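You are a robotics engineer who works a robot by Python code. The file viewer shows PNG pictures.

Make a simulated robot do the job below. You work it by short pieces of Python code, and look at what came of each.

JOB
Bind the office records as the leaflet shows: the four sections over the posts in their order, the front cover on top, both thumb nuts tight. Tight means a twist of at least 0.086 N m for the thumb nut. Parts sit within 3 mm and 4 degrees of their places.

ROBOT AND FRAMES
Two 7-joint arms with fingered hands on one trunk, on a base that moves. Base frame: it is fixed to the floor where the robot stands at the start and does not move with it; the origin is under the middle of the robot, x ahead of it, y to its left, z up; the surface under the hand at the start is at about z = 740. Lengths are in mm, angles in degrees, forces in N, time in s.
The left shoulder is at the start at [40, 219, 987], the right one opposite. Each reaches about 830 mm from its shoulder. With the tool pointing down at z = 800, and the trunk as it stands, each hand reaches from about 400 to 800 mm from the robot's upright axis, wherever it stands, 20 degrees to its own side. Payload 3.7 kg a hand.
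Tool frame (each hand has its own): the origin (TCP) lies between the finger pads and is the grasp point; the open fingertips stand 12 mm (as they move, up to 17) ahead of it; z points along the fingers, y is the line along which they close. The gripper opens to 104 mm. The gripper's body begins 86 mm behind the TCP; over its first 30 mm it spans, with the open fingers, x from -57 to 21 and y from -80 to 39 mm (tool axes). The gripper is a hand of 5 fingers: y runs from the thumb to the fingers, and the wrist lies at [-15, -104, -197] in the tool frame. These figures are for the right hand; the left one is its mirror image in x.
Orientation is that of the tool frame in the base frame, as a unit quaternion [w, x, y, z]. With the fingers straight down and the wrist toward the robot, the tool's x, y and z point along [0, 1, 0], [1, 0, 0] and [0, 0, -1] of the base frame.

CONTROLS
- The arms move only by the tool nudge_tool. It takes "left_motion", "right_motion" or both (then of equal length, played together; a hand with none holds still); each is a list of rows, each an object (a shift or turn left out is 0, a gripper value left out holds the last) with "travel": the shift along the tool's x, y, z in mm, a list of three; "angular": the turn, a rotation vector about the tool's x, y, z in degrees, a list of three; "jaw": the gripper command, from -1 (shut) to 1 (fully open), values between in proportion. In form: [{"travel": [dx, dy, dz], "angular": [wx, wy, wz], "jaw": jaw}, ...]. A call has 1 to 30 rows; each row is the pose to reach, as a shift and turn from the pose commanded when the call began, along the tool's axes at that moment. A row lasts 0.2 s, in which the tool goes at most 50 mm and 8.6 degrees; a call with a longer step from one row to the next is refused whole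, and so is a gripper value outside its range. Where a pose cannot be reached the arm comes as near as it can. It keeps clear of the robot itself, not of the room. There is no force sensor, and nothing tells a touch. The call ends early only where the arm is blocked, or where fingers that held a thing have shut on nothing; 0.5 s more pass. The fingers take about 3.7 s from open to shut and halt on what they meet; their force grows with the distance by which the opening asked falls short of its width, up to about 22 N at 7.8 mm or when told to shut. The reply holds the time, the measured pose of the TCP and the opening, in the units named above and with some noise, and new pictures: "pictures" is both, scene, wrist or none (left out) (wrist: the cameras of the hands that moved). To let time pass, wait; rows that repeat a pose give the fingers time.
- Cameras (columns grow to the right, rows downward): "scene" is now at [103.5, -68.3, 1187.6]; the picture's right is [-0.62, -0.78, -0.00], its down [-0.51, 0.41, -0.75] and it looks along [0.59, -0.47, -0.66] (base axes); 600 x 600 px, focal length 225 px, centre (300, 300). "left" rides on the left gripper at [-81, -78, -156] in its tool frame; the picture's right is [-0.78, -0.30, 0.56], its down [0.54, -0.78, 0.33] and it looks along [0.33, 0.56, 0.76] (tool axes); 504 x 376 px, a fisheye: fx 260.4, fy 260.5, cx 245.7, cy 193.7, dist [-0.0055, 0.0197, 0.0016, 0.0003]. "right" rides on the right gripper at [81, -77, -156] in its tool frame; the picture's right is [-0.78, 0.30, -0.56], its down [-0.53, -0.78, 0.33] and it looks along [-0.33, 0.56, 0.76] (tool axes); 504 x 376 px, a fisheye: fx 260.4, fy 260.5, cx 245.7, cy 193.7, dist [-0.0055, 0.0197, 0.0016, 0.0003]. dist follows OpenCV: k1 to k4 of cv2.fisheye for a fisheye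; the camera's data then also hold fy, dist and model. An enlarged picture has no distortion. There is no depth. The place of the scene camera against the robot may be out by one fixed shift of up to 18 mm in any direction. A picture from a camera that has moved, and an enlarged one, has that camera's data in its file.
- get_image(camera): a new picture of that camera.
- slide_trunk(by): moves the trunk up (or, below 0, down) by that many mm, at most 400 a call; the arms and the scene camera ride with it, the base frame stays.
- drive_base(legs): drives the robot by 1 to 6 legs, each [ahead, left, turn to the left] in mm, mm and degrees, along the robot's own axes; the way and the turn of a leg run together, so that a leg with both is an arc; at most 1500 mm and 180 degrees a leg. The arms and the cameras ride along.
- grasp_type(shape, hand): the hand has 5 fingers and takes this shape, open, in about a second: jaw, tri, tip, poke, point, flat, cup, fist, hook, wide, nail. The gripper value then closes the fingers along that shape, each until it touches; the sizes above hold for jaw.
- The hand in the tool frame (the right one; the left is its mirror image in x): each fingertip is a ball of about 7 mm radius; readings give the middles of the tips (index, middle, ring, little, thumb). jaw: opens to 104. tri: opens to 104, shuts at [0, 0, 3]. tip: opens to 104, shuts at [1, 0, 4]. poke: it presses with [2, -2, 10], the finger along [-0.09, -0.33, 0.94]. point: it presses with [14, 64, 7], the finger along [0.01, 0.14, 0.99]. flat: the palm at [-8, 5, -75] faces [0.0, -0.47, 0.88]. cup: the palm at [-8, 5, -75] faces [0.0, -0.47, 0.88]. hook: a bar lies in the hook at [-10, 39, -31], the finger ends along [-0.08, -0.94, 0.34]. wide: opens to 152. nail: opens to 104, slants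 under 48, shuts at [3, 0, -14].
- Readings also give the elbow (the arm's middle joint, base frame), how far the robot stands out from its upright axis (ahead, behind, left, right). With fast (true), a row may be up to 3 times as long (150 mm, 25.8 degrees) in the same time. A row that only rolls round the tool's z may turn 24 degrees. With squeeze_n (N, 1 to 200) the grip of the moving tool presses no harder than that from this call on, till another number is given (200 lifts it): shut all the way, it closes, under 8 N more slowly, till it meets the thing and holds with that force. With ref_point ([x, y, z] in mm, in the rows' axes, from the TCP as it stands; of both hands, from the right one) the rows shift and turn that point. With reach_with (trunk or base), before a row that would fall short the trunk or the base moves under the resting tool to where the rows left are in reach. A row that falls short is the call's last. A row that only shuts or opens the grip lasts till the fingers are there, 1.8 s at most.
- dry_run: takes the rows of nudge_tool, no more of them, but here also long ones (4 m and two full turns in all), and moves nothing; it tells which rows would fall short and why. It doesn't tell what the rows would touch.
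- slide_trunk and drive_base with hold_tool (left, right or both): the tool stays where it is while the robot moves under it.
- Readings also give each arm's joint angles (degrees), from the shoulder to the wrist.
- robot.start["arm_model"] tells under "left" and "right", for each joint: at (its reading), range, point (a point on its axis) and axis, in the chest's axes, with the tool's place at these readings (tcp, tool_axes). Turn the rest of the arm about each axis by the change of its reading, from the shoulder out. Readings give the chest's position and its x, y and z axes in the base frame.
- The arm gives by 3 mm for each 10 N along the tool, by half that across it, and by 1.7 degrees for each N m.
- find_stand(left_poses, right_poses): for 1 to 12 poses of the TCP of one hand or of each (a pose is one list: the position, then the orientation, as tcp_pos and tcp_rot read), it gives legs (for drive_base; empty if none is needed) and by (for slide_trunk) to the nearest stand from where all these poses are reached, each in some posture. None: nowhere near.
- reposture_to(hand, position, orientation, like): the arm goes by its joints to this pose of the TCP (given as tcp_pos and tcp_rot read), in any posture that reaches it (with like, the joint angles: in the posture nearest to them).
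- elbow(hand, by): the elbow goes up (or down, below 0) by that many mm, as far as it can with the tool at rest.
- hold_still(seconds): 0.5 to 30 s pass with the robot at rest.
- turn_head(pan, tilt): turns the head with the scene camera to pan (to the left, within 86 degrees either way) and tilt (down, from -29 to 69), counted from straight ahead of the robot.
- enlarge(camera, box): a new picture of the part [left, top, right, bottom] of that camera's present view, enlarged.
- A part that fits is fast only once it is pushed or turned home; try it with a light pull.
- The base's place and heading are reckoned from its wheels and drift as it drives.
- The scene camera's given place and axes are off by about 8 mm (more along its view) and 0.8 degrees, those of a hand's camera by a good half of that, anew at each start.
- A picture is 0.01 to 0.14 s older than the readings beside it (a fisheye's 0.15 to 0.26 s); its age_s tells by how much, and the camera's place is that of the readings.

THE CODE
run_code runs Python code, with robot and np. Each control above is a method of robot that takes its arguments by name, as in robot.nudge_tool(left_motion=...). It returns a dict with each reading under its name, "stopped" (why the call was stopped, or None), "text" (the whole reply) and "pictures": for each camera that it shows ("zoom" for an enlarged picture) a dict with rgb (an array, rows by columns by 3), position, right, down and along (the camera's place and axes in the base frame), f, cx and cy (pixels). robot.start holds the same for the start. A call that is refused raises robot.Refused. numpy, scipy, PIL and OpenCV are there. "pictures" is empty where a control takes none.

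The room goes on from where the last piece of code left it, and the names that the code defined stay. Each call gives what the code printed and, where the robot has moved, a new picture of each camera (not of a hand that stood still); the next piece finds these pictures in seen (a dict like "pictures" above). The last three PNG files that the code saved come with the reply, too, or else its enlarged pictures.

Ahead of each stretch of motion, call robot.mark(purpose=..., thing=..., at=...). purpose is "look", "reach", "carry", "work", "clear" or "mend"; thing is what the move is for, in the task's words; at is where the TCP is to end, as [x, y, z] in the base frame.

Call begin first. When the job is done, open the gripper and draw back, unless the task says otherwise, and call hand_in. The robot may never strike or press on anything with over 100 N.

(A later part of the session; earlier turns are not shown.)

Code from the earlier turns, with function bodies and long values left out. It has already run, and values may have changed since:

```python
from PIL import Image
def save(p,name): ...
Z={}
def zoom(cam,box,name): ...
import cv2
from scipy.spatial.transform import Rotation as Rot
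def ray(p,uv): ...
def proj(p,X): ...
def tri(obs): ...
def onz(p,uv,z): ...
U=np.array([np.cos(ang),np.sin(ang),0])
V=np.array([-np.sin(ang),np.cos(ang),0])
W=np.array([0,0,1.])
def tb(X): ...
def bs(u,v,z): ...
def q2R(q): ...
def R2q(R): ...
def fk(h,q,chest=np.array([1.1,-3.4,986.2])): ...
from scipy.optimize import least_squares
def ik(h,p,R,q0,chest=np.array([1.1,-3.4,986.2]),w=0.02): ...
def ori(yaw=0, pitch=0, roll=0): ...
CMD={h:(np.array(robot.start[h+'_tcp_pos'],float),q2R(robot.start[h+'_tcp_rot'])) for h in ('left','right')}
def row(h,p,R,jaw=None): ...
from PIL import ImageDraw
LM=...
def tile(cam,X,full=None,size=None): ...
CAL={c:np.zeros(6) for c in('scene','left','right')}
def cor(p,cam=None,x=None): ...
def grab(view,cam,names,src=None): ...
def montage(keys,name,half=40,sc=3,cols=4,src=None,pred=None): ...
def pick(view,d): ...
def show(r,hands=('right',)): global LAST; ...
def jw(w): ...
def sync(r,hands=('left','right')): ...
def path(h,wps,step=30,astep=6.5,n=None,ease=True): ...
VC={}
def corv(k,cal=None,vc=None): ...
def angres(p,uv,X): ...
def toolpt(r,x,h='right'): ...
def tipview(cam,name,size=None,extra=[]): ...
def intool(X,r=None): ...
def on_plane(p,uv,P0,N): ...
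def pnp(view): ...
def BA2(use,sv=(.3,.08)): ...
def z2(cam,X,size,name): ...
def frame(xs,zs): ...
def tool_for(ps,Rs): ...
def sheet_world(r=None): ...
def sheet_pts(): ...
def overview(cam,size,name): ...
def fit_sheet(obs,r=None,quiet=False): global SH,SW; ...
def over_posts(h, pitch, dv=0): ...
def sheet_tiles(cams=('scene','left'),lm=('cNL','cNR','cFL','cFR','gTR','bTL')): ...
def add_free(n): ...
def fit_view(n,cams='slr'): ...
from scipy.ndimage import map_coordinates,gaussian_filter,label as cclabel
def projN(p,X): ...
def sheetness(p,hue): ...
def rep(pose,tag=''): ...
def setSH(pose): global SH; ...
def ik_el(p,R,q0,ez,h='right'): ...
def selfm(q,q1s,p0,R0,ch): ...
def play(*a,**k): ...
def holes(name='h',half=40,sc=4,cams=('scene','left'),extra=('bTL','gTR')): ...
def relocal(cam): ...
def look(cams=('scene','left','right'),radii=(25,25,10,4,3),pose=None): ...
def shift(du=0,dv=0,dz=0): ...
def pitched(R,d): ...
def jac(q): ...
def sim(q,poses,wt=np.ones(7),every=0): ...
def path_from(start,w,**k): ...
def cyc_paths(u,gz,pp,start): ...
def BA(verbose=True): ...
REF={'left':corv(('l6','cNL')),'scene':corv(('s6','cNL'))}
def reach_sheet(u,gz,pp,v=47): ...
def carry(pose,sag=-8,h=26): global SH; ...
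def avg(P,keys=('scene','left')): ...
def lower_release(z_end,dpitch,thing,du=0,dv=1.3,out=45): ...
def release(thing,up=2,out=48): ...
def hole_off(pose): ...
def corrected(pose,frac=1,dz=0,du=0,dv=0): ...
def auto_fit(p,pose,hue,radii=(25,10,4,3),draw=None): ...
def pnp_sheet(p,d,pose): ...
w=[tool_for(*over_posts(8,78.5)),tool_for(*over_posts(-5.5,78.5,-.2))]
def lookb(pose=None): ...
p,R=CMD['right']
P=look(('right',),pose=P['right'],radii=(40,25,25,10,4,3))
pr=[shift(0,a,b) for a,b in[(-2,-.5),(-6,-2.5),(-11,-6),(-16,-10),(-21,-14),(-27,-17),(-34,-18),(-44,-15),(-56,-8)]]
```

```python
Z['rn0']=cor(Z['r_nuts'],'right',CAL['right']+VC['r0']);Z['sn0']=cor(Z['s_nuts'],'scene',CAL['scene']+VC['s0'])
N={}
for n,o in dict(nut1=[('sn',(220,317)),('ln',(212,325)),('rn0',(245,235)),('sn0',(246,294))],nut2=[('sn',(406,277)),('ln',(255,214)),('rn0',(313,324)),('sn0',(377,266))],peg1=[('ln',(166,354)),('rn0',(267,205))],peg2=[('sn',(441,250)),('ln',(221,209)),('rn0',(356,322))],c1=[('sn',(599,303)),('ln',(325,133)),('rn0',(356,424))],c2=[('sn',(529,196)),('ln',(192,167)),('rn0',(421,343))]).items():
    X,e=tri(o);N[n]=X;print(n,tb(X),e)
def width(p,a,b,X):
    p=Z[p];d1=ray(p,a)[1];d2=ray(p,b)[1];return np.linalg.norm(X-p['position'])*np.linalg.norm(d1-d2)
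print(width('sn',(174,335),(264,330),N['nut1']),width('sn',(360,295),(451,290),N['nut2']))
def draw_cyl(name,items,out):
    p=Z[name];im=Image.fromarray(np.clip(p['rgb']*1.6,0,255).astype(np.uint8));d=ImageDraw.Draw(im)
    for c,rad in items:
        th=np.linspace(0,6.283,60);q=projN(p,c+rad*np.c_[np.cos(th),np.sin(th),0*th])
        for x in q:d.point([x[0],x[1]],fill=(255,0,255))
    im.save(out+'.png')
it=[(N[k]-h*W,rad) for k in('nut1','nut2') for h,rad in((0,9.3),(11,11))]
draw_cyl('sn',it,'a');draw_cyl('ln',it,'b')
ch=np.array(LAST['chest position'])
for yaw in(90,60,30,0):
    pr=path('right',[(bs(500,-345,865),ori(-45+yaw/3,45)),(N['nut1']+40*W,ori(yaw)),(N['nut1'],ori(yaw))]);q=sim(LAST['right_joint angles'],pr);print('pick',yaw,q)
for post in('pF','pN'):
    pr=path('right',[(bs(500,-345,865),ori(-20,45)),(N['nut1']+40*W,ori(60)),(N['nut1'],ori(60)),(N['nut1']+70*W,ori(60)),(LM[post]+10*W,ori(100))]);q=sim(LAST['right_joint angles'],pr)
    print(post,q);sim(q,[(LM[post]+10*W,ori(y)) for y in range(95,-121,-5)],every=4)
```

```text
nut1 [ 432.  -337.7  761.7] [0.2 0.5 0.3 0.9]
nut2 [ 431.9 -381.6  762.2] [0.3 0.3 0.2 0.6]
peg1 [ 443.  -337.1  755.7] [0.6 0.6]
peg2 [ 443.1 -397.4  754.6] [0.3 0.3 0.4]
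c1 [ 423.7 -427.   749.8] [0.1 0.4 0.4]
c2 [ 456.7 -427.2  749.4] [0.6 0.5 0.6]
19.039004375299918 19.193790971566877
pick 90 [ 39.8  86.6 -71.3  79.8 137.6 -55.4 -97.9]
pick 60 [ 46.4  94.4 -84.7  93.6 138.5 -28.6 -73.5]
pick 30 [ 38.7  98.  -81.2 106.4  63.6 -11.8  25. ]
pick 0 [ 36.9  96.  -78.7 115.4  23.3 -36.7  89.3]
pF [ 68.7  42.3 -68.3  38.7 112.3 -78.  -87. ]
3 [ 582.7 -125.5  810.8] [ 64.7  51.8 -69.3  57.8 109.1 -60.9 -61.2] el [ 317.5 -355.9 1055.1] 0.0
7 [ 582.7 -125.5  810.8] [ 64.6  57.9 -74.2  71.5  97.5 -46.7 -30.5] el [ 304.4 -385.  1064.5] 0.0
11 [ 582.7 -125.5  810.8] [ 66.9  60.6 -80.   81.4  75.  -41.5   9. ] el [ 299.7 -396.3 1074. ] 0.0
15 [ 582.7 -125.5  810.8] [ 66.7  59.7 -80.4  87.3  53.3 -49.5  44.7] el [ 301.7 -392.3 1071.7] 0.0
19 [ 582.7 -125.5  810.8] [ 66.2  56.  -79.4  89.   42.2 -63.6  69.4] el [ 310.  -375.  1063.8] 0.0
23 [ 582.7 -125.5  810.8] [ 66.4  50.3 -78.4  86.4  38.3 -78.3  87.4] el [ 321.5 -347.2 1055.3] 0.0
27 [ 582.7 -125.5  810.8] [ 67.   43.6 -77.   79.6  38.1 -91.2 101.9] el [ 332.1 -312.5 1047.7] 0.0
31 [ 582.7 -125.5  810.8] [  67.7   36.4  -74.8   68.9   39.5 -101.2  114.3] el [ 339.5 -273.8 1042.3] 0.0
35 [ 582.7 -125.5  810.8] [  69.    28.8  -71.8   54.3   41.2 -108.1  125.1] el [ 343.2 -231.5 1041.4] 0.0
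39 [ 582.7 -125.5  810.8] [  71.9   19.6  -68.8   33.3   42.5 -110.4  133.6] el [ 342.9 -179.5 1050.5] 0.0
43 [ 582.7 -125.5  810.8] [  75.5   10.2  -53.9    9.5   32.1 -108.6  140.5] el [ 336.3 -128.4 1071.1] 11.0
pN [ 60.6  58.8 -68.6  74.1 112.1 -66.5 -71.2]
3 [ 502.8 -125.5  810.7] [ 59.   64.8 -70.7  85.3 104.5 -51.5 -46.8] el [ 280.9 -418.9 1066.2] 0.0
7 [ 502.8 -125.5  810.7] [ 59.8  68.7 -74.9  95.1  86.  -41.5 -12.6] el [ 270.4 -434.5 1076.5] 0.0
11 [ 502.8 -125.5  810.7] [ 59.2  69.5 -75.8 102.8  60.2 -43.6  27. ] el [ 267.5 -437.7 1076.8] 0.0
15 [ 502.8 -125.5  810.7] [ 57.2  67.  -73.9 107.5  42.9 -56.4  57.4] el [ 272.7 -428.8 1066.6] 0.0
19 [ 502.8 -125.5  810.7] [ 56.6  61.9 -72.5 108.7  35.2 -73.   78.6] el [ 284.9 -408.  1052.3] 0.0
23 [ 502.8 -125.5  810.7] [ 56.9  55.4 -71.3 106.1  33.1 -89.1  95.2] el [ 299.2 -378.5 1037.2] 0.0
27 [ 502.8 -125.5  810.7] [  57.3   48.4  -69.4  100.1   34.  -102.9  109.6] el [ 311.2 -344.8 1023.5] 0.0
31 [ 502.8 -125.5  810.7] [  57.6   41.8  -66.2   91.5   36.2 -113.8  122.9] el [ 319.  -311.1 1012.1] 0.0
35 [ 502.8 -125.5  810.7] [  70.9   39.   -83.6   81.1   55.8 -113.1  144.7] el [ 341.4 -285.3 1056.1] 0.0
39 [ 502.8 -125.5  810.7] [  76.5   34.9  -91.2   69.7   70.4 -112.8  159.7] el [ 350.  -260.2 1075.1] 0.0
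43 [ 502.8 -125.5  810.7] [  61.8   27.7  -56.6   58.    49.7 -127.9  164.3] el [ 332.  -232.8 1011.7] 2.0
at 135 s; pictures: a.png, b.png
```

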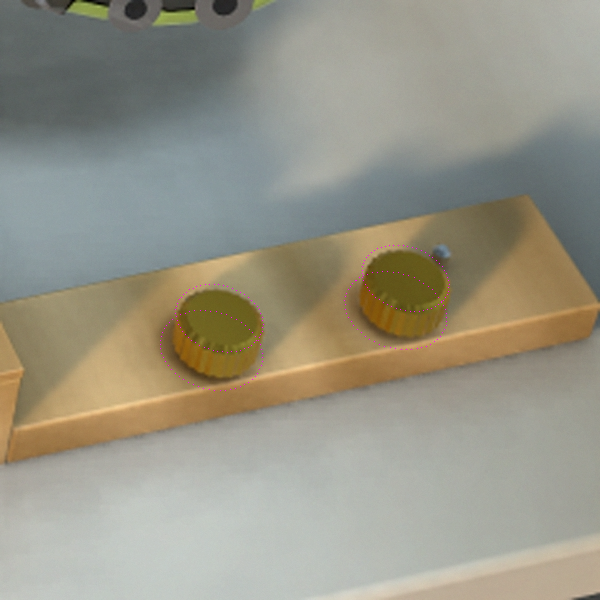

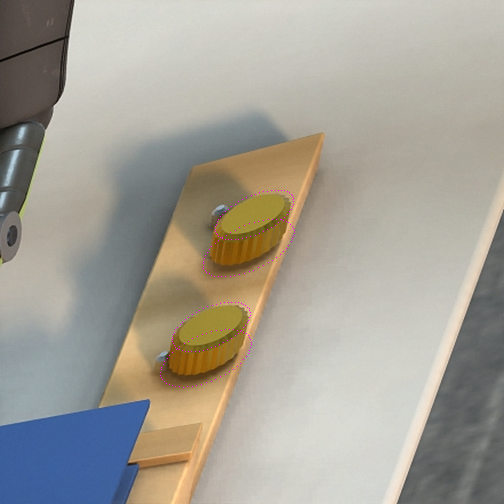

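```python
CMD['right']=(CMD['right'][0]+bs(-1.3,0,.6),CMD['right'][1])
NT=np.array([-2.5,0.5,0.])   # nut axis in the tool
def at_axis(X,yaw,z):
    R=ori(yaw);p=np.array([X[0],X[1],z])-R@NT;return p,R
robot.mark(purpose='reach',thing='thumb nut',at=[float(x) for x in at_axis(N['nut1'],72,761.5)[0]])
pr=path('right',[(bs(505,-345,850),ori(-35,42)),(at_axis(N['nut1'],72,815)[0]+bs(5,-4,0),ori(62,2)),at_axis(N['nut1'],72,786)],step=16,astep=7.6);pr+=[pr[-1]];print(len(pr))
sim(LAST['right_joint angles'],pr,every=5)
t=robot.dry_run(right_motion=[row('right',*x) for x in pr[-30:]])['text'];print(t[:100]);assert t.startswith('every')
r=play(right=pr,jaw=jw(26))
for c,s in(('left',60),('right',110),('scene',50)):tipview(c,'t_'+c,s,extra=[N['nut1'],N['nut2']])
```

```text
29
4 [ 526.  -329.7  839.1] [ 52.1  67.5 -50.1  48.6  98.2 -91.7  63.2] el [ 267.3 -434.5 1065.8] 0.0
9 [ 505.7 -344.7  850. ] [ 55.2  72.4 -54.7  66.1  84.6 -91.1  51.7] el [ 256.5 -450.9 1084.7] 0.0
14 [ 481.3 -350.1  846.6] [ 46.4  86.2 -56.1  88.8  85.  -69.5  35. ] el [ 207.  -494.  1121.1] 0.0
19 [ 455.  -348.1  835.4] [ 41.   98.1 -63.7 100.2  98.1 -41.2  -4.5] el [ 166.  -514.6 1165. ] 0.0
24 [ 434.9 -341.7  815.7] [ 45.9  98.9 -75.3  97.1 128.7 -37.1 -62.1] el [ 159.6 -517.4 1163.3] 0.0
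28 [ 429.5 -337.4  786. ] [ 46.9  94.6 -80.   91.1 138.4 -41.  -81.7] el [ 175.  -511.7 1145.1] 0.0
every row is in reach
right fingertips at the last pose, as now bent (base frame): [[249.0, -476.0, 
t 141.9 stopped None chest [-99.8, -3.2, 1136.0]
right tb [ 430.5 -338.5  786.9] err [ 1.  -1.1  0.9] rot err [ 0.2  0.5 -0.2] w 26.5 q [46.9, 94.5, -79.6, 90.9, 137.9, -41.6, -81.1] elbow [ 171.7 -511.5 1143.2]
  tips [[6.3, 20.2, 3.9], [-11.7, 20.2, 3.9], [-28.1, 20.9, 0.8], [-43.1, 22.6, -11.9], [-0.4, -21.4, 2.8]]
at 142 s; pictures: scene, right, t_left.png, t_right.png, t_scene.png
```

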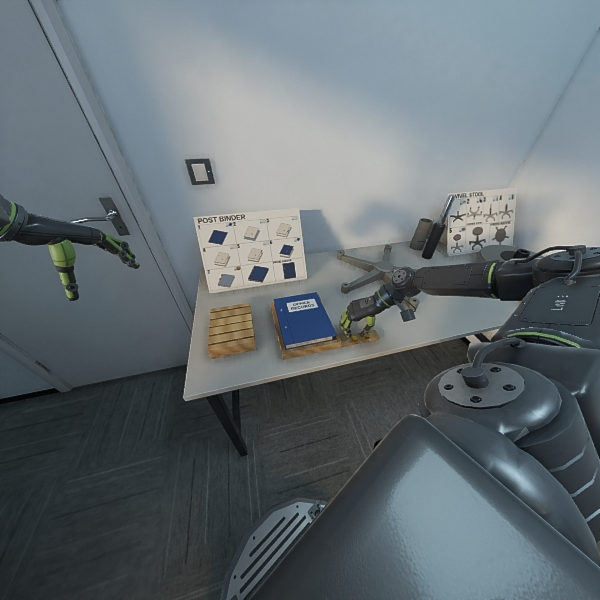

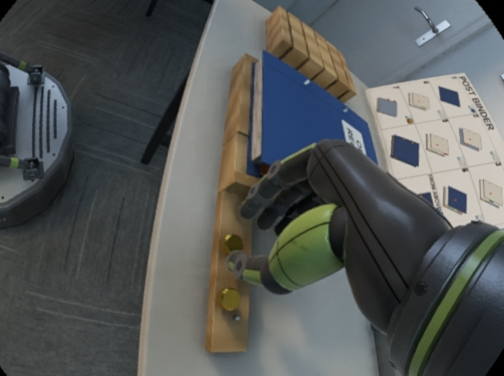

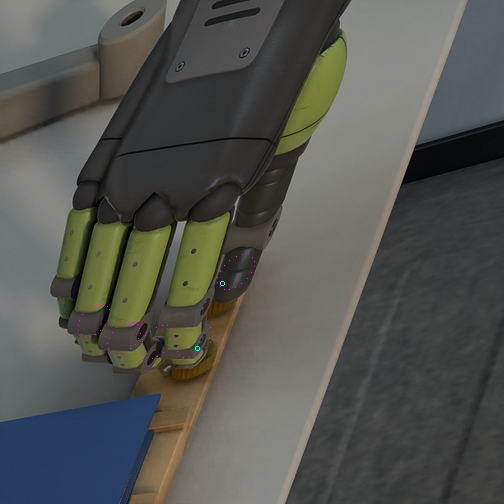

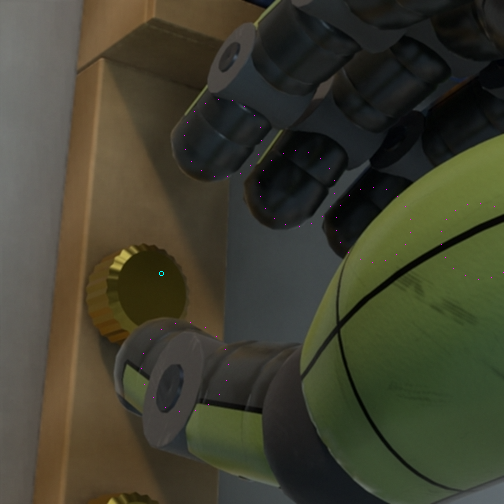

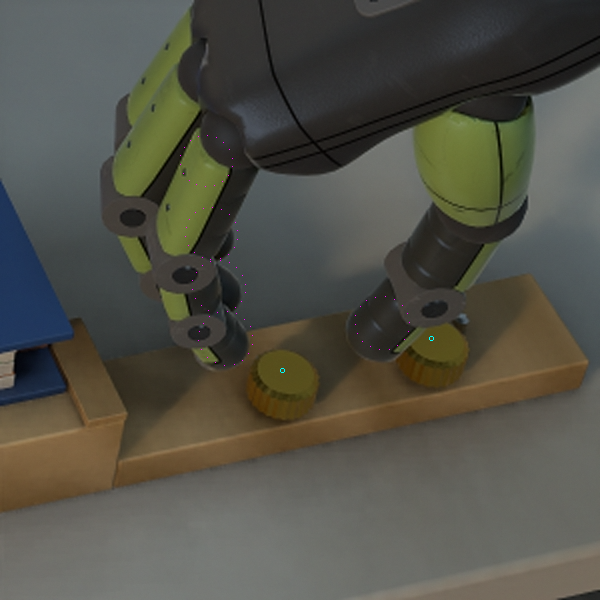

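```python
def tplane(name,uv,z):
    R=q2R(LAST['right_tcp_rot']);return intool(on_plane(name,uv,toolpt(LAST,[0,0,z]),R[:,2]))
print('nut by map',intool(N['nut1']),'by right cam',intool(onz('t_right',(152,284),762)))
X,e=tri([('t_right',(152,284)),('t_scene',(284,371))]);print(intool(X),tb(X),e)
for n,a,b,z in(('index',(208,146),(222,346),4),('thumb',(160,365),(377,331),2.7),('middle',(283,193),None,4)):
    print(n,tplane('t_right',a,z),*( [intool(tri([('t_right',a),('t_scene',b)])[0]),tri([('t_right',a),('t_scene',b)])[1]] if b else []))
```

```text
nut by map [-1.5  1.3 25.2] by right cam [-0.3 -1.6 24.9]
[-2.4  0.1 27.5] [ 432.5 -339.2  759.4] [0.8 0.8]
index [ 8.6 17.1  4. ] [ 5.8 20.4  8.4] [0.6 0.6]
thumb [  4.1 -23.3   2.7] [  0.8 -21.    6.5] [1.3 1.3]
middle [-9.1 17.6  4. ]
at 142 s; pictures: none, as the robot has not moved
```

```python
pr=path('right',[shift(0,0,-24.5)],step=7)
r=play(right=pr)
r=play(right=[CMD['right']],jaw=-1)
for c,s in(('left',50),('right',100),('scene',40)):tipview(c,'t_'+c,s,extra=[N['nut1']])
```

```text
t 143.4 stopped None chest [-100.1, -2.0, 1135.6]
right tb [ 429.9 -339.5  763.7] err [ 0.4 -2.1  2.2] rot err [ 0.3  0.4 -0.2] w 27.0 q [45.5, 92.1, -81.3, 88.4, 140.3, -39.7, -84.7] elbow [ 180.6 -507.9 1131.4]
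  tips [[6.3, 20.2, 3.9], [-11.7, 20.2, 3.9], [-28.1, 20.9, 0.8], [-43.1, 22.6, -11.9], [-0.4, -21.4, 2.8]]
t 145.1 stopped None chest [-100.3, -2.0, 1135.6]
right tb [ 430.6 -337.4  763.4] err [ 1.1 -0.   1.9] rot err [ 0.2  0.4 -0.1] w 6.9 q [45.5, 92.1, -81.3, 88.5, 140.4, -39.5, -84.7] elbow [ 183.  -507.7 1132.1]
  tips [[6.8, 11.1, 4.1], [-12.0, 9.0, 3.7], [-28.6, 4.8, -0.8], [-42.9, 6.8, -12.9], [1.7, -11.3, 2.2]]
at 145 s; pictures: scene, right, t_left.png, t_right.png, t_scene.png
```

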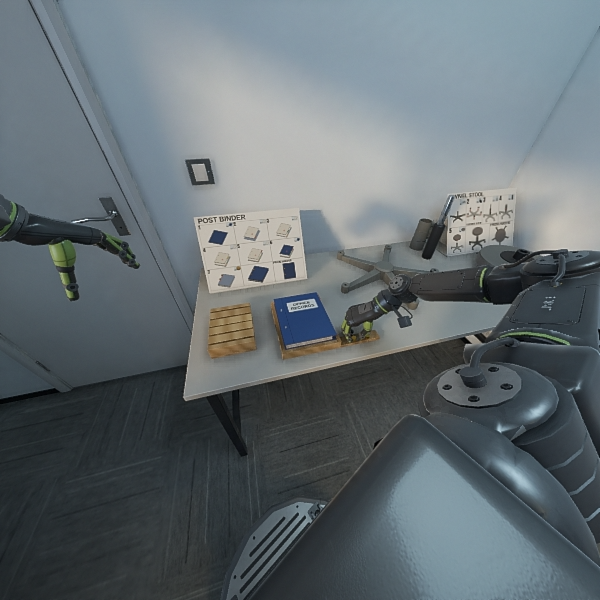

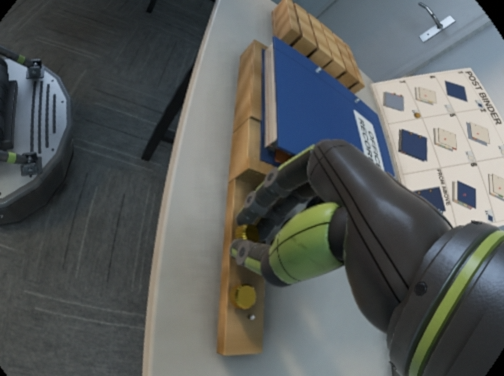

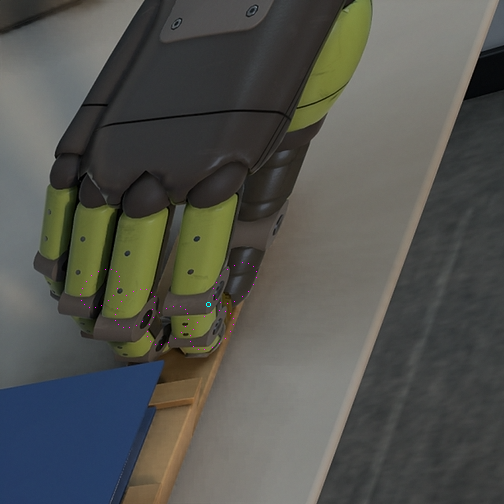

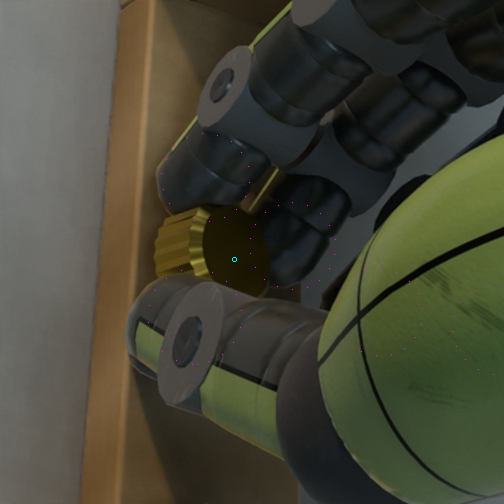

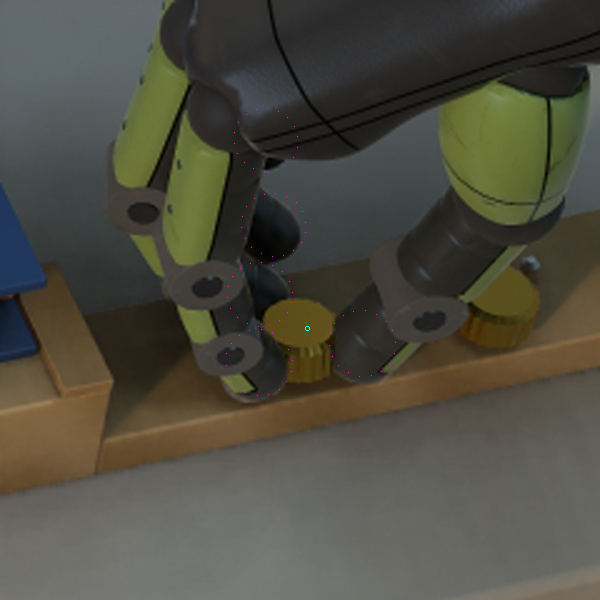

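```python
def nutview(X,cams=('right','scene','left'),name='n',model=None,span=22,px=420):
    ims=[]
    for c in cams:
        p=cor(tile(c,X,cor(robot.get_image(camera=c)['pictures'][c],c),{'right':84,'scene':100,'left':50}[c]))
        if c in REF:
            cp,sh,q=relocal(c)
            if q>.75:p.update(cp)
        # re-project to a virtual camera that looks straight at X, world-up upright
        a=X-p['position'];L=np.linalg.norm(a);a/=L;rt=np.cross(a,W);rt/=np.linalg.norm(rt);dn=np.cross(a,rt);f=px/2*L/span
        vcam=dict(position=p['position'],right=rt,down=dn,along=a,f=f,cx=px/2,cy=px/2)
        gx,gy=np.meshgrid(np.arange(px)+.5,np.arange(px)+.5);D=p['position']+((gx-px/2)/f)[...,None]*rt+((gy-px/2)/f)[...,None]*dn+a
        uv=projN(p,D.reshape(-1,3)).reshape(px,px,2).astype(np.float32)-.5
        im=cv2.remap(p['rgb'],uv[...,0],uv[...,1],cv2.INTER_CUBIC).astype(float);im=255*np.clip(im/np.percentile(im,99.7),0,1)**.8
        vcam['rgb']=im.astype(np.uint8);Z[name+c[0]]=vcam;ims.append(name+c[0])
    drawnut(ims,name,model);return ims
def circ(c,ax,rad,n=72):
    e1=np.cross(ax,U);e1/=np.linalg.norm(e1);e2=np.cross(ax,e1);th=np.linspace(0,2*np.pi,n,endpoint=False);return c+rad*(np.cos(th)[:,None]*e1+np.sin(th)[:,None]*e2)
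def drawnut(ims,name,model=None):
    out=[]
    for k in ims:
        im=Image.fromarray(Z[k]['rgb']);d=ImageDraw.Draw(im)
        if model is not None:
            c,ax=model
            for h,rad in((0,RT),(12,9)):
                for x in projN(Z[k],circ(c-h*ax,ax,rad,36)):d.ellipse([x[0]-.7,x[1]-.7,x[0]+.7,x[1]+.7],fill=(255,0,255))
        out.append(np.array(im))
    Image.fromarray(np.hstack(out)).save(name+'.png')
RT=7.5
nutview(N['nut1']-4*W,('right','scene'),'n',(N['nut1'],W));nutview(N['nut2']-4*W,('right','scene'),'k',(N['nut2'],W))
```

```text
at 145 s; pictures: n.png, k.png
```

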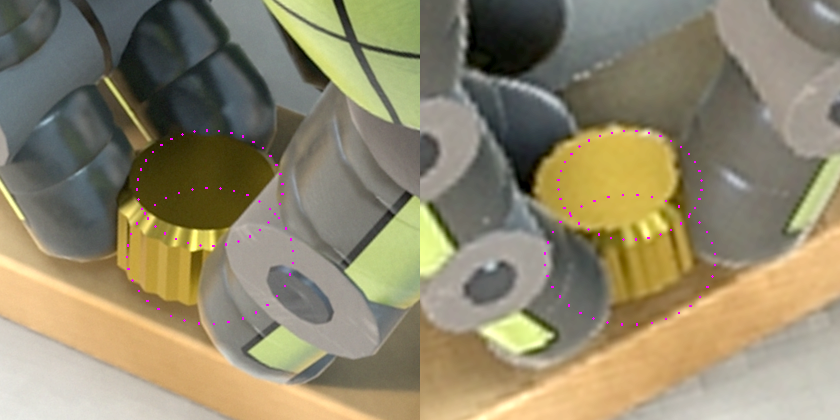

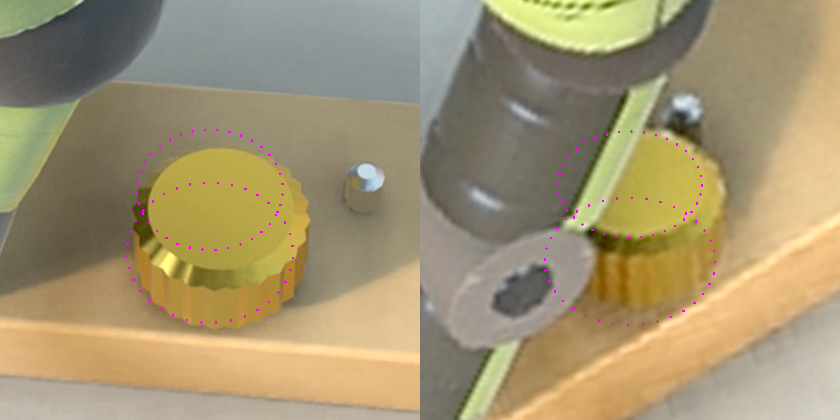

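```python
def fit_nut(obs,c0,ax0=W,free_axis=True):
    # obs: picture -> points on the rim of the top face
    def un(x):
        a=ax0+x[3]*U+x[4]*V;return c0+x[:3],a/np.linalg.norm(a)
    def f(x):
        c,a=un(x);return np.r_[[np.linalg.norm(on_plane(k,uv,c,a)-c)-RT for k in obs for uv in obs[k]],x[3:]*(0.01 if free_axis else 1e3),x[:3]*.01]
    s=least_squares(f,np.zeros(5));c,a=un(s.x);print('top',tb(c),'tilt u,v',np.degrees(tb(a)[:2]),'in tool',intool(c),np.degrees((q2R(LAST['right_tcp_rot']).T@a)[:2]),'rms %.2f'%np.sqrt((s.fun[:-5]**2).mean()));return c,a
for n,a,b in(('nut top',(203,182),(196,176)),('index',(66,195),(128,303)),('thumb',(275,305),(335,190)),('middle',(212,122),(95,135))):
    X,e=tri([('nr',a),('ns',b)]);print(n,tb(X),intool(X),e)
X,e=tri([('kr',(221,208)),('ks',(221,182))]);print('nut2',tb(X),e)
for k,uv in(('kr',(222,330)),('ks',(221,308))):
    o,d=ray(Z[k],uv);h=d.copy();h[2]=0;h/=np.linalg.norm(h);print('bottom z',on_plane(k,uv,X-9.1*h,h)[2])
```

```text
nut top [ 432.7 -336.8  762.2] [-1.8  1.2  1.2] [0.7 0.7]
index [ 426.5 -323.5  757.8] [ 8.1 12.1  5.6] [0.2 0.2]
thumb [ 424.7 -349.2  759. ] [  2.  -13.    4.4] [1. 1.]
middle [ 444.1 -332.5  759. ] [-11.4   8.9   4.2] [2. 2.]
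nut2 [ 431.  -382.9  761.6] [0.8 0.8]
bottom z 750.7350182104187
bottom z 752.9397287176072
at 145 s; pictures: none, as the robot has not moved
```

```python
robot.mark(purpose='carry',thing='thumb nut',at=[float(x) for x in LM['pF']+10*W])
r=play(right=[shift(-.7,0,0),shift(-1,0,1),shift(-1,0,6),shift(-1,0,13),shift(-1,0,18),shift(-1,0,20)],jaw=-1,squeeze_n=8)
nutview(toolpt(LAST,[-2,1,5]),('right','scene','left'),'n',(toolpt(LAST,[-2,1,1.2]),W))
```

```text
t 146.8 stopped None chest [-99.1, -2.7, 1136.0]
right tb [ 429.1 -339.2  782.2] err [ 0.6 -1.7  0.7] rot err [ 0.3  0.4 -0.2] w 6.3 q [46.2, 94.1, -79.6, 90.6, 138.3, -41.1, -81.7] elbow [ 174.7 -507.9 1141.1]
  tips [[6.0, 11.1, 3.9], [-11.0, 8.5, 3.7], [-28.3, 3.8, 0.6], [-42.9, 6.8, -12.9], [0.8, -13.9, 2.6]]
at 147 s; pictures: scene, right, n.png
```

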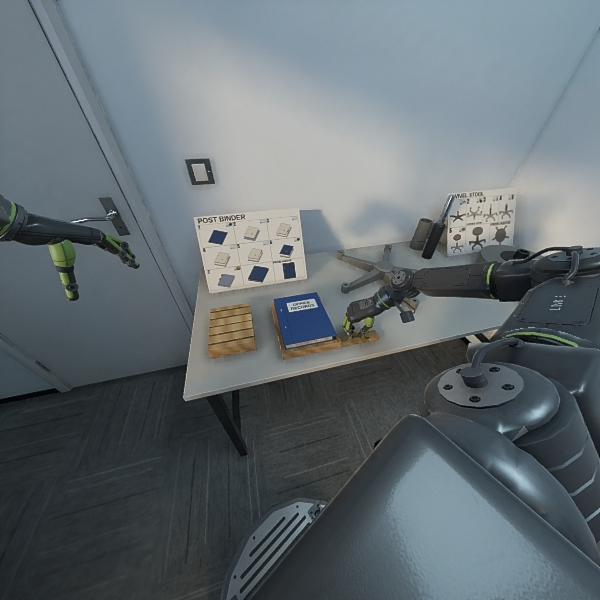

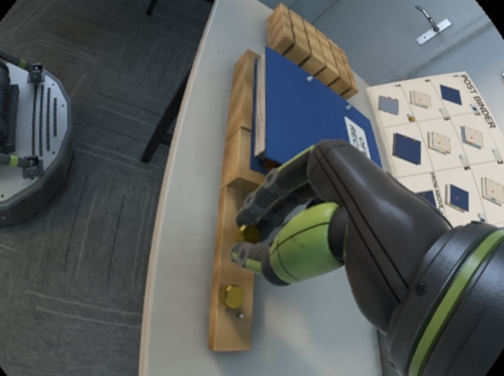

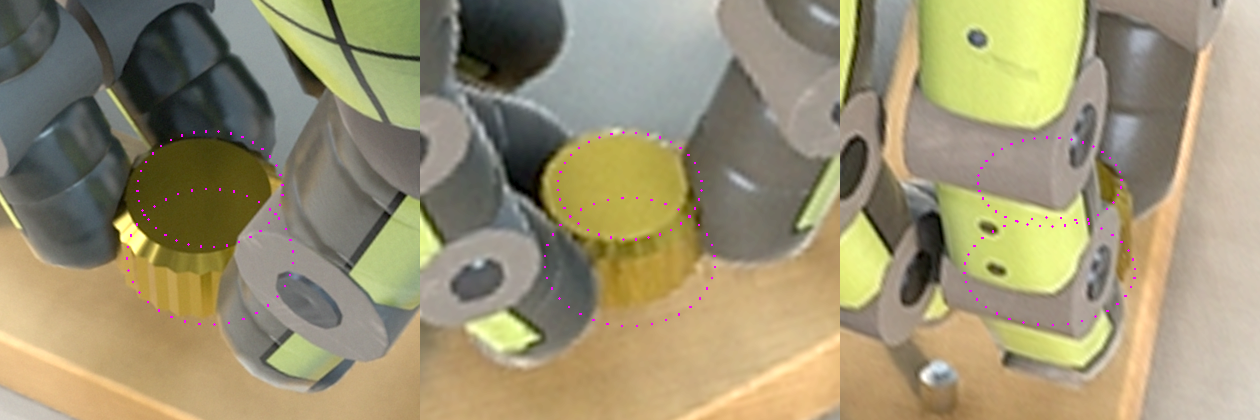

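```python
c,a=fit_nut({'nr':[(131,195),(150,235),(200,252),(272,190),(250,152),(200,138),(155,152)],'ns':[(133,188),(200,240),(267,188),(200,135),(150,222),(250,222)]},toolpt(LAST,[-2,1,1.2]))
NT=np.array([-1.5,0.5,0.])
pr=path('right',[(CMD['right'][0]+bs(2,2,42),ori(73)),(bs(520,-215,840),ori(85)),at_axis(LM['pF'],95,822)],step=22,astep=6);pr+=[pr[-1]];print(len(pr))
sim(LAST['right_joint angles'],pr,every=30)
t=robot.dry_run(right_motion=[row('right',*x) for x in pr[::2]+[at_axis(LM['pF'],y,808) for y in range(95,-100,-20)]])['text'];print(t[:300]);assert t.startswith('every')
r=play(right=pr)
nutview(toolpt(LAST,[-1.5,.5,12]),('right','scene','left'),'n',(toolpt(LAST,[-1.5,.5,1.5]),W),span=26)
```

```text
top [ 431.1 -338.2  780.7] tilt u,v [2.5 1.6] in tool [-1.6  1.6  1.5] [-1.5  2. ] rms 0.63
17
16 [ 581.3 -126.1  822. ] [ 67.8  46.2 -67.4  46.4 111.3 -74.3 -78.8] el [ 330.7 -326.  1058. ] 0.0
every row is in reach
right fingertips at the last pose, as now bent (base frame): [[477.0, -375.0, 803.0], [461.0, -367.0, 803.0], [447.0, -357.0, 808.0], [432.0, -354.0, 821.0], [479.0, -349.0, 805.0]]
t 150.6 stopped None chest [-96.5, -1.9, 1136.9]
right tb [ 579.3 -126.7  821.6] err [-2.  -0.6 -0.4] rot err [-0.1  0.4 -0. ] w 6.4 q [68.2, 46.6, -68.4, 46.9, 111.9, -74.0, -78.7] elbow [ 329.5 -328.1 1055.3]
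  tips [[6.0, 11.1, 3.9], [-11.0, 8.4, 4.2], [-28.3, 3.8, 0.6], [-42.9, 6.8, -12.9], [1.3, -13.7, 2.6]]
at 151 s; pictures: scene, right, n.png
```

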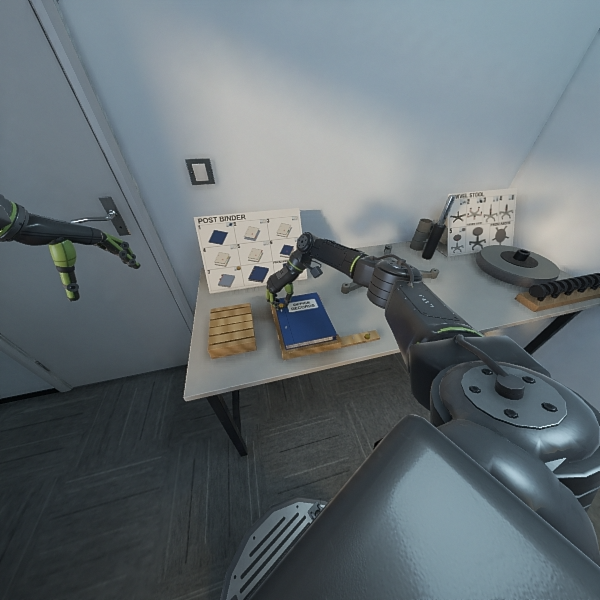

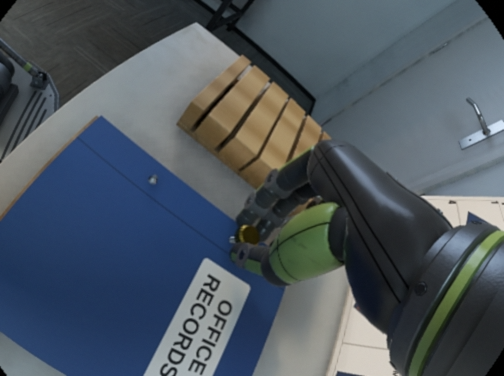

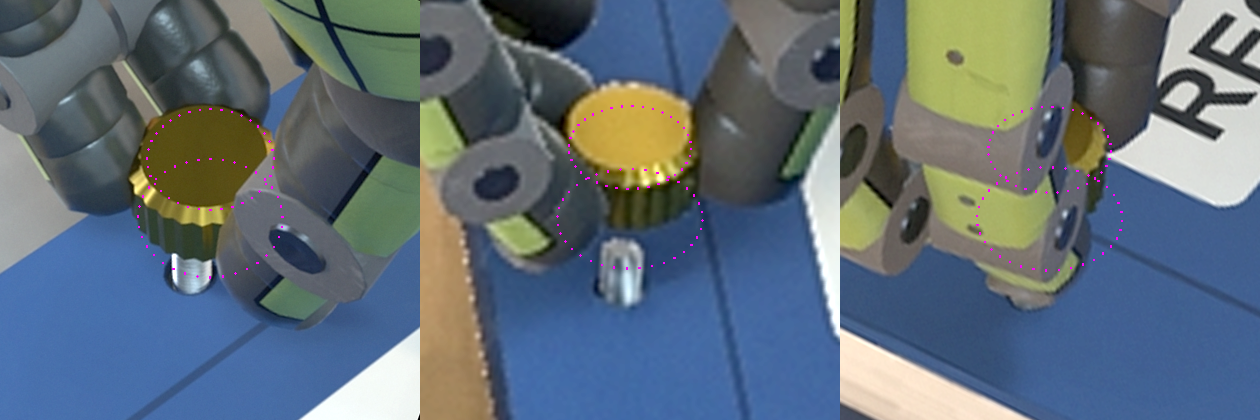

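```python
def lateral(obs,post):
    A=[];b=[]
    for k,(un,up) in obs.items():
        p=Z[k];o,d=ray(p,un);dp=ray(p,up)[1] if up is not None else post-o
        h=post-o;h[2]=0;L=np.linalg.norm(h);rt=np.cross(h/L,W)
        a=np.arctan2(dp[1],dp[0])-np.arctan2(d[1],d[0]);A.append(rt[:2]);b.append(np.tan(a)*L)
        print(k,'offset %.2f'%b[-1],'post predicted',projN(p,post)[0])
    x=np.linalg.lstsq(np.array(A),np.array(b),rcond=None)[0];x=np.r_[x,0];print('nut-post',tb(x),'res',np.array(A)@x[:2]-b);return x
d=lateral({'nr':((204,159),(191,278)),'ns':((213,130),(201,247)),'nl':((195,133),None)},LM['pF'])
X,e=tri([('nr',(204,159)),('ns',(213,130)),('nl',(195,133))]);print(tb(X-LM['pF']),e,intool(X))
def height(k,uv,axis_pt):
    o,dd=ray(Z[k],uv);h=dd.copy();h[2]=0;return on_plane(k,uv,axis_pt,h)[2]
print('nut top over tip: scene',height('ns',(213,130),LM['pF']+d)-height('ns',(201,247),LM['pF']),'right',height('nr',(204,159),LM['pF']+d)-height('nr',(191,278),LM['pF'])-7.4)
```

```text
nr offset 1.81 post predicted [219.4 238.6]
ns offset 1.49 post predicted [203.4 250.8]
nl offset 0.20 post predicted [193.8 256.1]
nut-post [ 0.9 -1.7  0. ] res [-0.  0. -0.]
[-1.4 -0.6 21. ] [1.8 0.6 1.4] [-2.1  0.4 -0.1]
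nut top over tip: scene 18.783391590214364 right 19.7314552933776
at 151 s; pictures: none, as the robot has not moved
```

```python
NT=np.array([-1.3,.3,0])
pr=[shift(-.6,1.2,-2),shift(-.9,1.7,-5),shift(-.9,1.7,-7.5),shift(-.9,1.7,-9.5),shift(-.9,1.7,-11),shift(-.9,1.7,-12),shift(-.9,1.7,-12.3)]
r=play(right=pr)
def postview(post,h=6,name='n'):return nutview(LM[post]+0*W,('right','scene','left'),name,None,span=26)
postview('pF')
```

```text
t 152.7 stopped None chest [-96.6, -2.9, 1136.8]
right tb [ 580.3 -124.4  809.9] err [-0.  -0.   0.2] rot err [ 0.1  0.3 -0. ] w 5.5 q [68.6, 46.0, -72.0, 45.8, 114.6, -72.1, -80.1] elbow [ 328.5 -324.  1055.1]
  tips [[5.3, 10.2, 4.2], [-11.0, 8.4, 4.2], [-28.3, 3.8, 0.6], [-42.9, 6.8, -12.9], [0.5, -15.1, 4.3]]
at 153 s; pictures: scene, right, n.png
```

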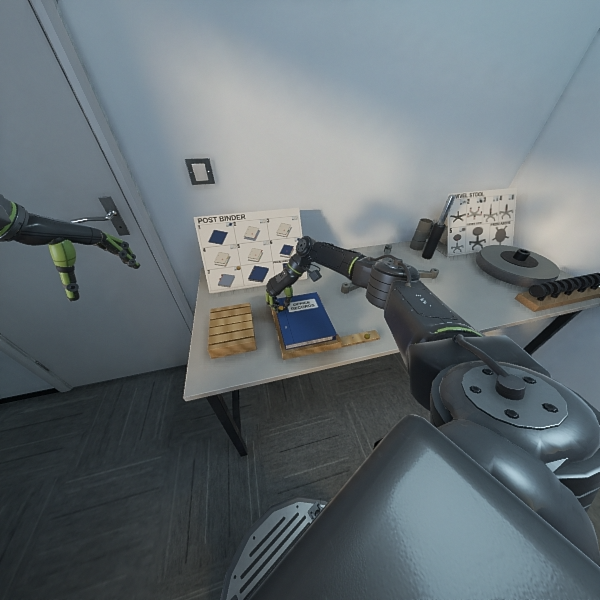

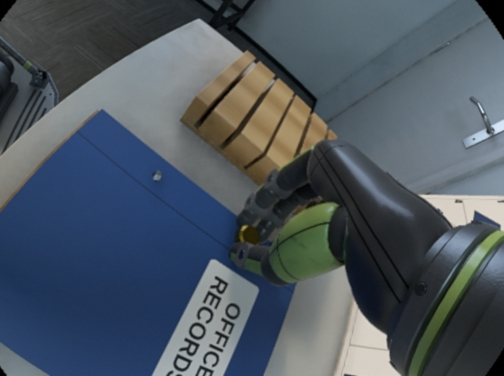

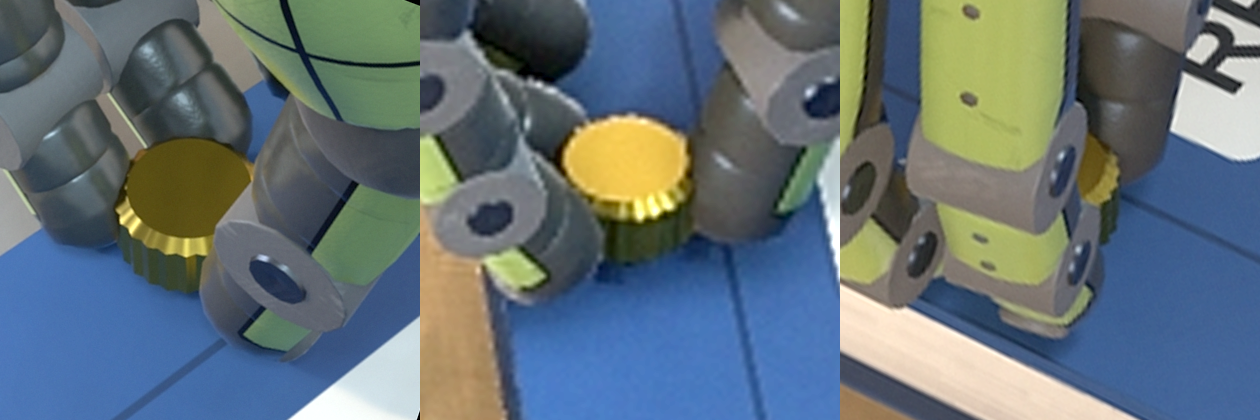

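```python
AX=CMD['right'][0]+CMD['right'][1]@NT;YAW=95;print(tb(AX))
def turn(y1,dz=0,step=10,jaw=None,pre=[],post=0,**kw):
    global YAW
    z0=pre[-1][0][2] if pre else CMD['right'][0][2];n=max(2,int(np.ceil(abs(y1-YAW)/step))+1)
    vv=np.minimum(1,np.minimum(np.arange(1,n+1),np.arange(n,0,-1))/2.);t=np.cumsum(vv)/vv.sum()
    pr=list(pre)+[at_axis(AX,YAW+(y1-YAW)*x,z0+dz*x) for x in t];pr+=[pr[-1]]*post;YAW=y1
    return pr
robot.mark(purpose='work',thing='thumb nut',at=[float(x) for x in AX-4*W])
pr=turn(50,-.5,step=8,pre=[shift(0,0,-1),shift(0,0,-1.7)],post=1)
r=play(right=pr);postview('pF')
```

```text
[ 581.6 -124.   809.7]
t 154.8 stopped None chest [-98.7, -2.5, 1137.6]
right tb [ 581.7 -122.8  808.1] err [1.2 0.6 0.6] rot err [-0.2  0.4 -0.4] w 5.5 q [68.0, 60.0, -81.3, 77.5, 88.6, -40.8, -11.1] elbow [ 300.  -395.4 1074.9]
  tips [[7.2, 9.2, 4.0], [-10.7, 8.4, 3.6], [-28.3, 3.8, 0.6], [-42.9, 6.8, -12.9], [-0.8, -15.0, 3.8]]
at 155 s; pictures: scene, right, n.png
```

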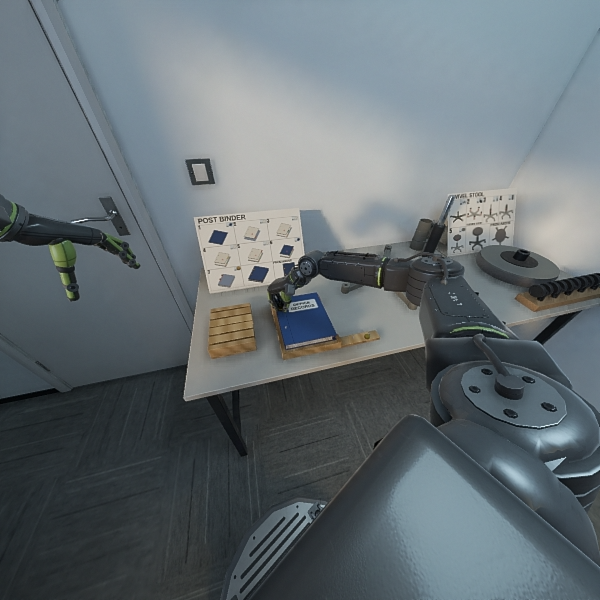

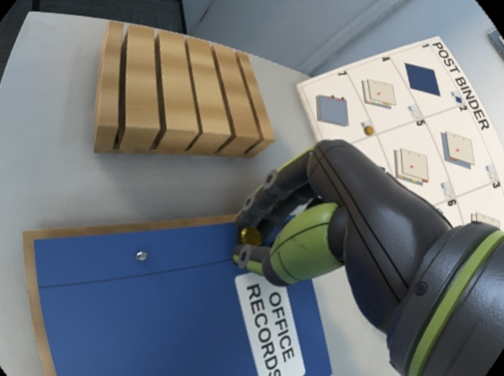

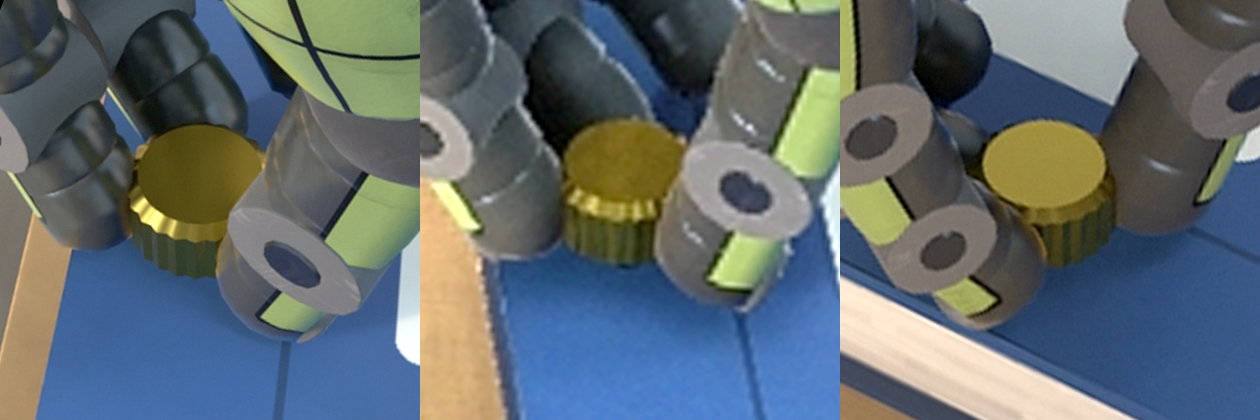

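```python
def top_fit(k,post,h0=7):
    p=Z[k];g=gaussian_filter(p['rgb'].astype(float),(1,1,0));best=[]
    rt=p['right']
    def score(x):
        c=LM[post]+x[0]*W+x[1]*rt;a=projN(p,circ(c,W,RT-.3))-.5;b=projN(p,circ(c,W,RT+.3))-.5;i=projN(p,circ(c,W,RT*.6))-.5
        A,B,I=[np.array([map_coordinates(g[...,ch_],q[:,::-1].T,order=1) for ch_ in range(3)]).T for q in(a,b,i)]
        gold=(I[:,0]-I[:,2]>25)
        if gold.sum()<5:return 0
        m=np.median(I[gold],0);ok=np.exp(-(np.linalg.norm(A-m,axis=1)/25)**2)
        return float((ok*np.minimum(np.linalg.norm(A-B,axis=1),35)).mean())
    s=max((score((h,l)),h,l) for h in np.arange(h0-6,h0+2,.25) for l in np.arange(-1.5,1.6,.25))
    s=max((score((h,l)),h,l) for h in s[1]+np.arange(-.3,.31,.05) for l in s[2]+np.arange(-.25,.26,.05))
    print(k,'nut top over tip %.2f lateral %.2f score %.1f'%(s[1],s[2],s[0]));return s[1]
for k in('ns','nl'):top_fit(k,'pF')
pr=turn(-90,0,step=11,post=1)
t=robot.dry_run(right_motion=[row('right',*x) for x in pr])['text'];print(t[:100]);assert t.startswith('every')
def play_turn(pr,jaw=None,**kw):
    # rows are given about the nut's axis, so that they only roll round the tool's z
    r=None
    for a in range(0,len(pr),30):
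        p0,R0=CMD['right'];rows=[]
        for i,(p,R) in enumerate(pr[a:a+30]):
            d=row('right',p+R@NT-R0@NT,R,None if jaw is None else(jaw[a+i] if isinstance(jaw,list) else jaw))
            d['travel']=[round(x,3) for x in d['travel']];d['angular']=[round(x,3) for x in d['angular']];rows.append(d)
        r=robot.nudge_tool(right_motion=rows,ref_point=[float(x) for x in NT],**kw);CMD['right']=pr[a:a+30][-1]
        bad=[x for x in r if 'reach' in x or 'block' in x or 'short' in x]
        if bad or r['stopped']:print(r['text']);sync(r,['right']);raise RuntimeError('short')
    show(r);return r
r=play_turn(pr);postview('pF')
for k in('ns','nl'):top_fit(k,'pF')
```

```text
ns nut top over tip 8.20 lateral -0.30 score 10.7
nl nut top over tip 8.10 lateral -0.70 score 24.9
every row is in reach
right fingertips at the last pose, as now bent (base frame): [[477.0, -372.0, 
t 158.0 stopped None chest [-96.7, -1.8, 1136.3]
right tb [ 583.5 -125.   808.2] err [ 0.6 -1.3  0.7] rot err [-0.1 -0.1 -0.2] w 7.8 q [71.0, 24.8, -73.5, 44.9, 44.6, -109.1, 130.7] elbow [ 342.7 -207.3 1044.7]
  tips [[7.2, 10.8, 3.4], [-11.1, 9.7, 3.6], [-28.3, 3.8, 0.6], [-42.9, 6.8, -12.9], [0.7, -13.6, 3.1]]
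ns nut top over tip 6.65 lateral -0.50 score 9.7
nl nut top over tip 5.05 lateral -1.15 score 16.3
at 158 s; pictures: scene, right, n.png
```

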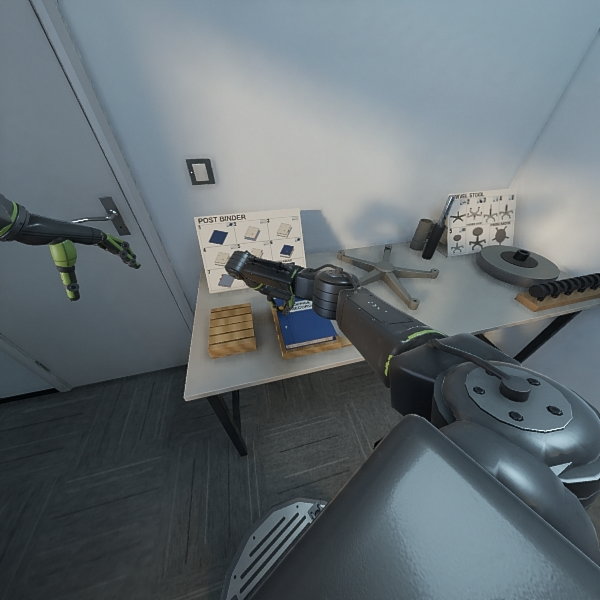

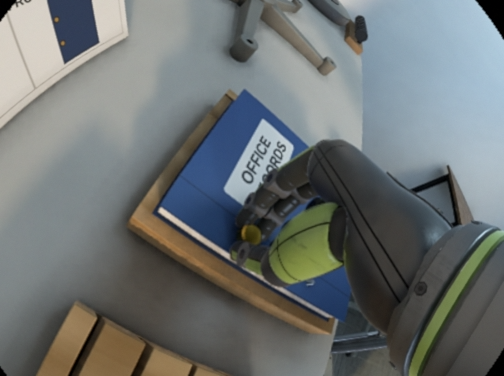

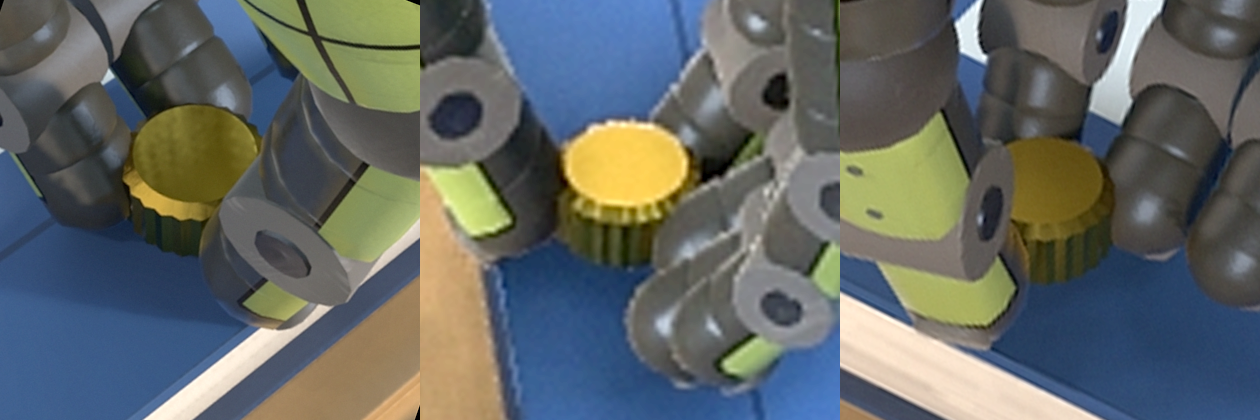

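```python
def rewind(y1,dz=0,w=26):
    pr=turn(y1,dz,step=20,pre=[CMD['right']])
    return play_turn(pr,jaw=jw(w))
r=rewind(95)
def nut_height(post,other):
    ims=postview(post);hs=[top_fit(k,post) for k in('ns','nl')]
    nutview(LM[other],('scene','left'),'k',None,span=13,px=210)
nut_height('pF','pN');print(relocal('scene')[1:],relocal('left')[1:])
```

```text
t 161.8 stopped None chest [-97.7, -2.9, 1135.3]
right tb [ 579.9 -123.2  808. ] err [-0.5  1.2  0.5] rot err [-0.4  0.2 -0.1] w 27.9 q [68.5, 46.1, -72.1, 45.7, 115.4, -72.0, -80.7] elbow [ 329.8 -326.4 1053.6]
  tips [[6.8, 20.1, 4.3], [-10.8, 20.3, 4.0], [-27.1, 19.8, -0.1], [-43.2, 22.1, -13.7], [0.8, -21.1, 3.3]]
ns nut top over tip 6.85 lateral -0.50 score 11.7
nl nut top over tip 7.70 lateral -0.80 score 7.9
(array([ 2. , -0.2]), 0.9593839645385742) (array([ 2. , -1.2]), 0.8666020631790161)
at 162 s; pictures: scene, right, n.png, k.png
```

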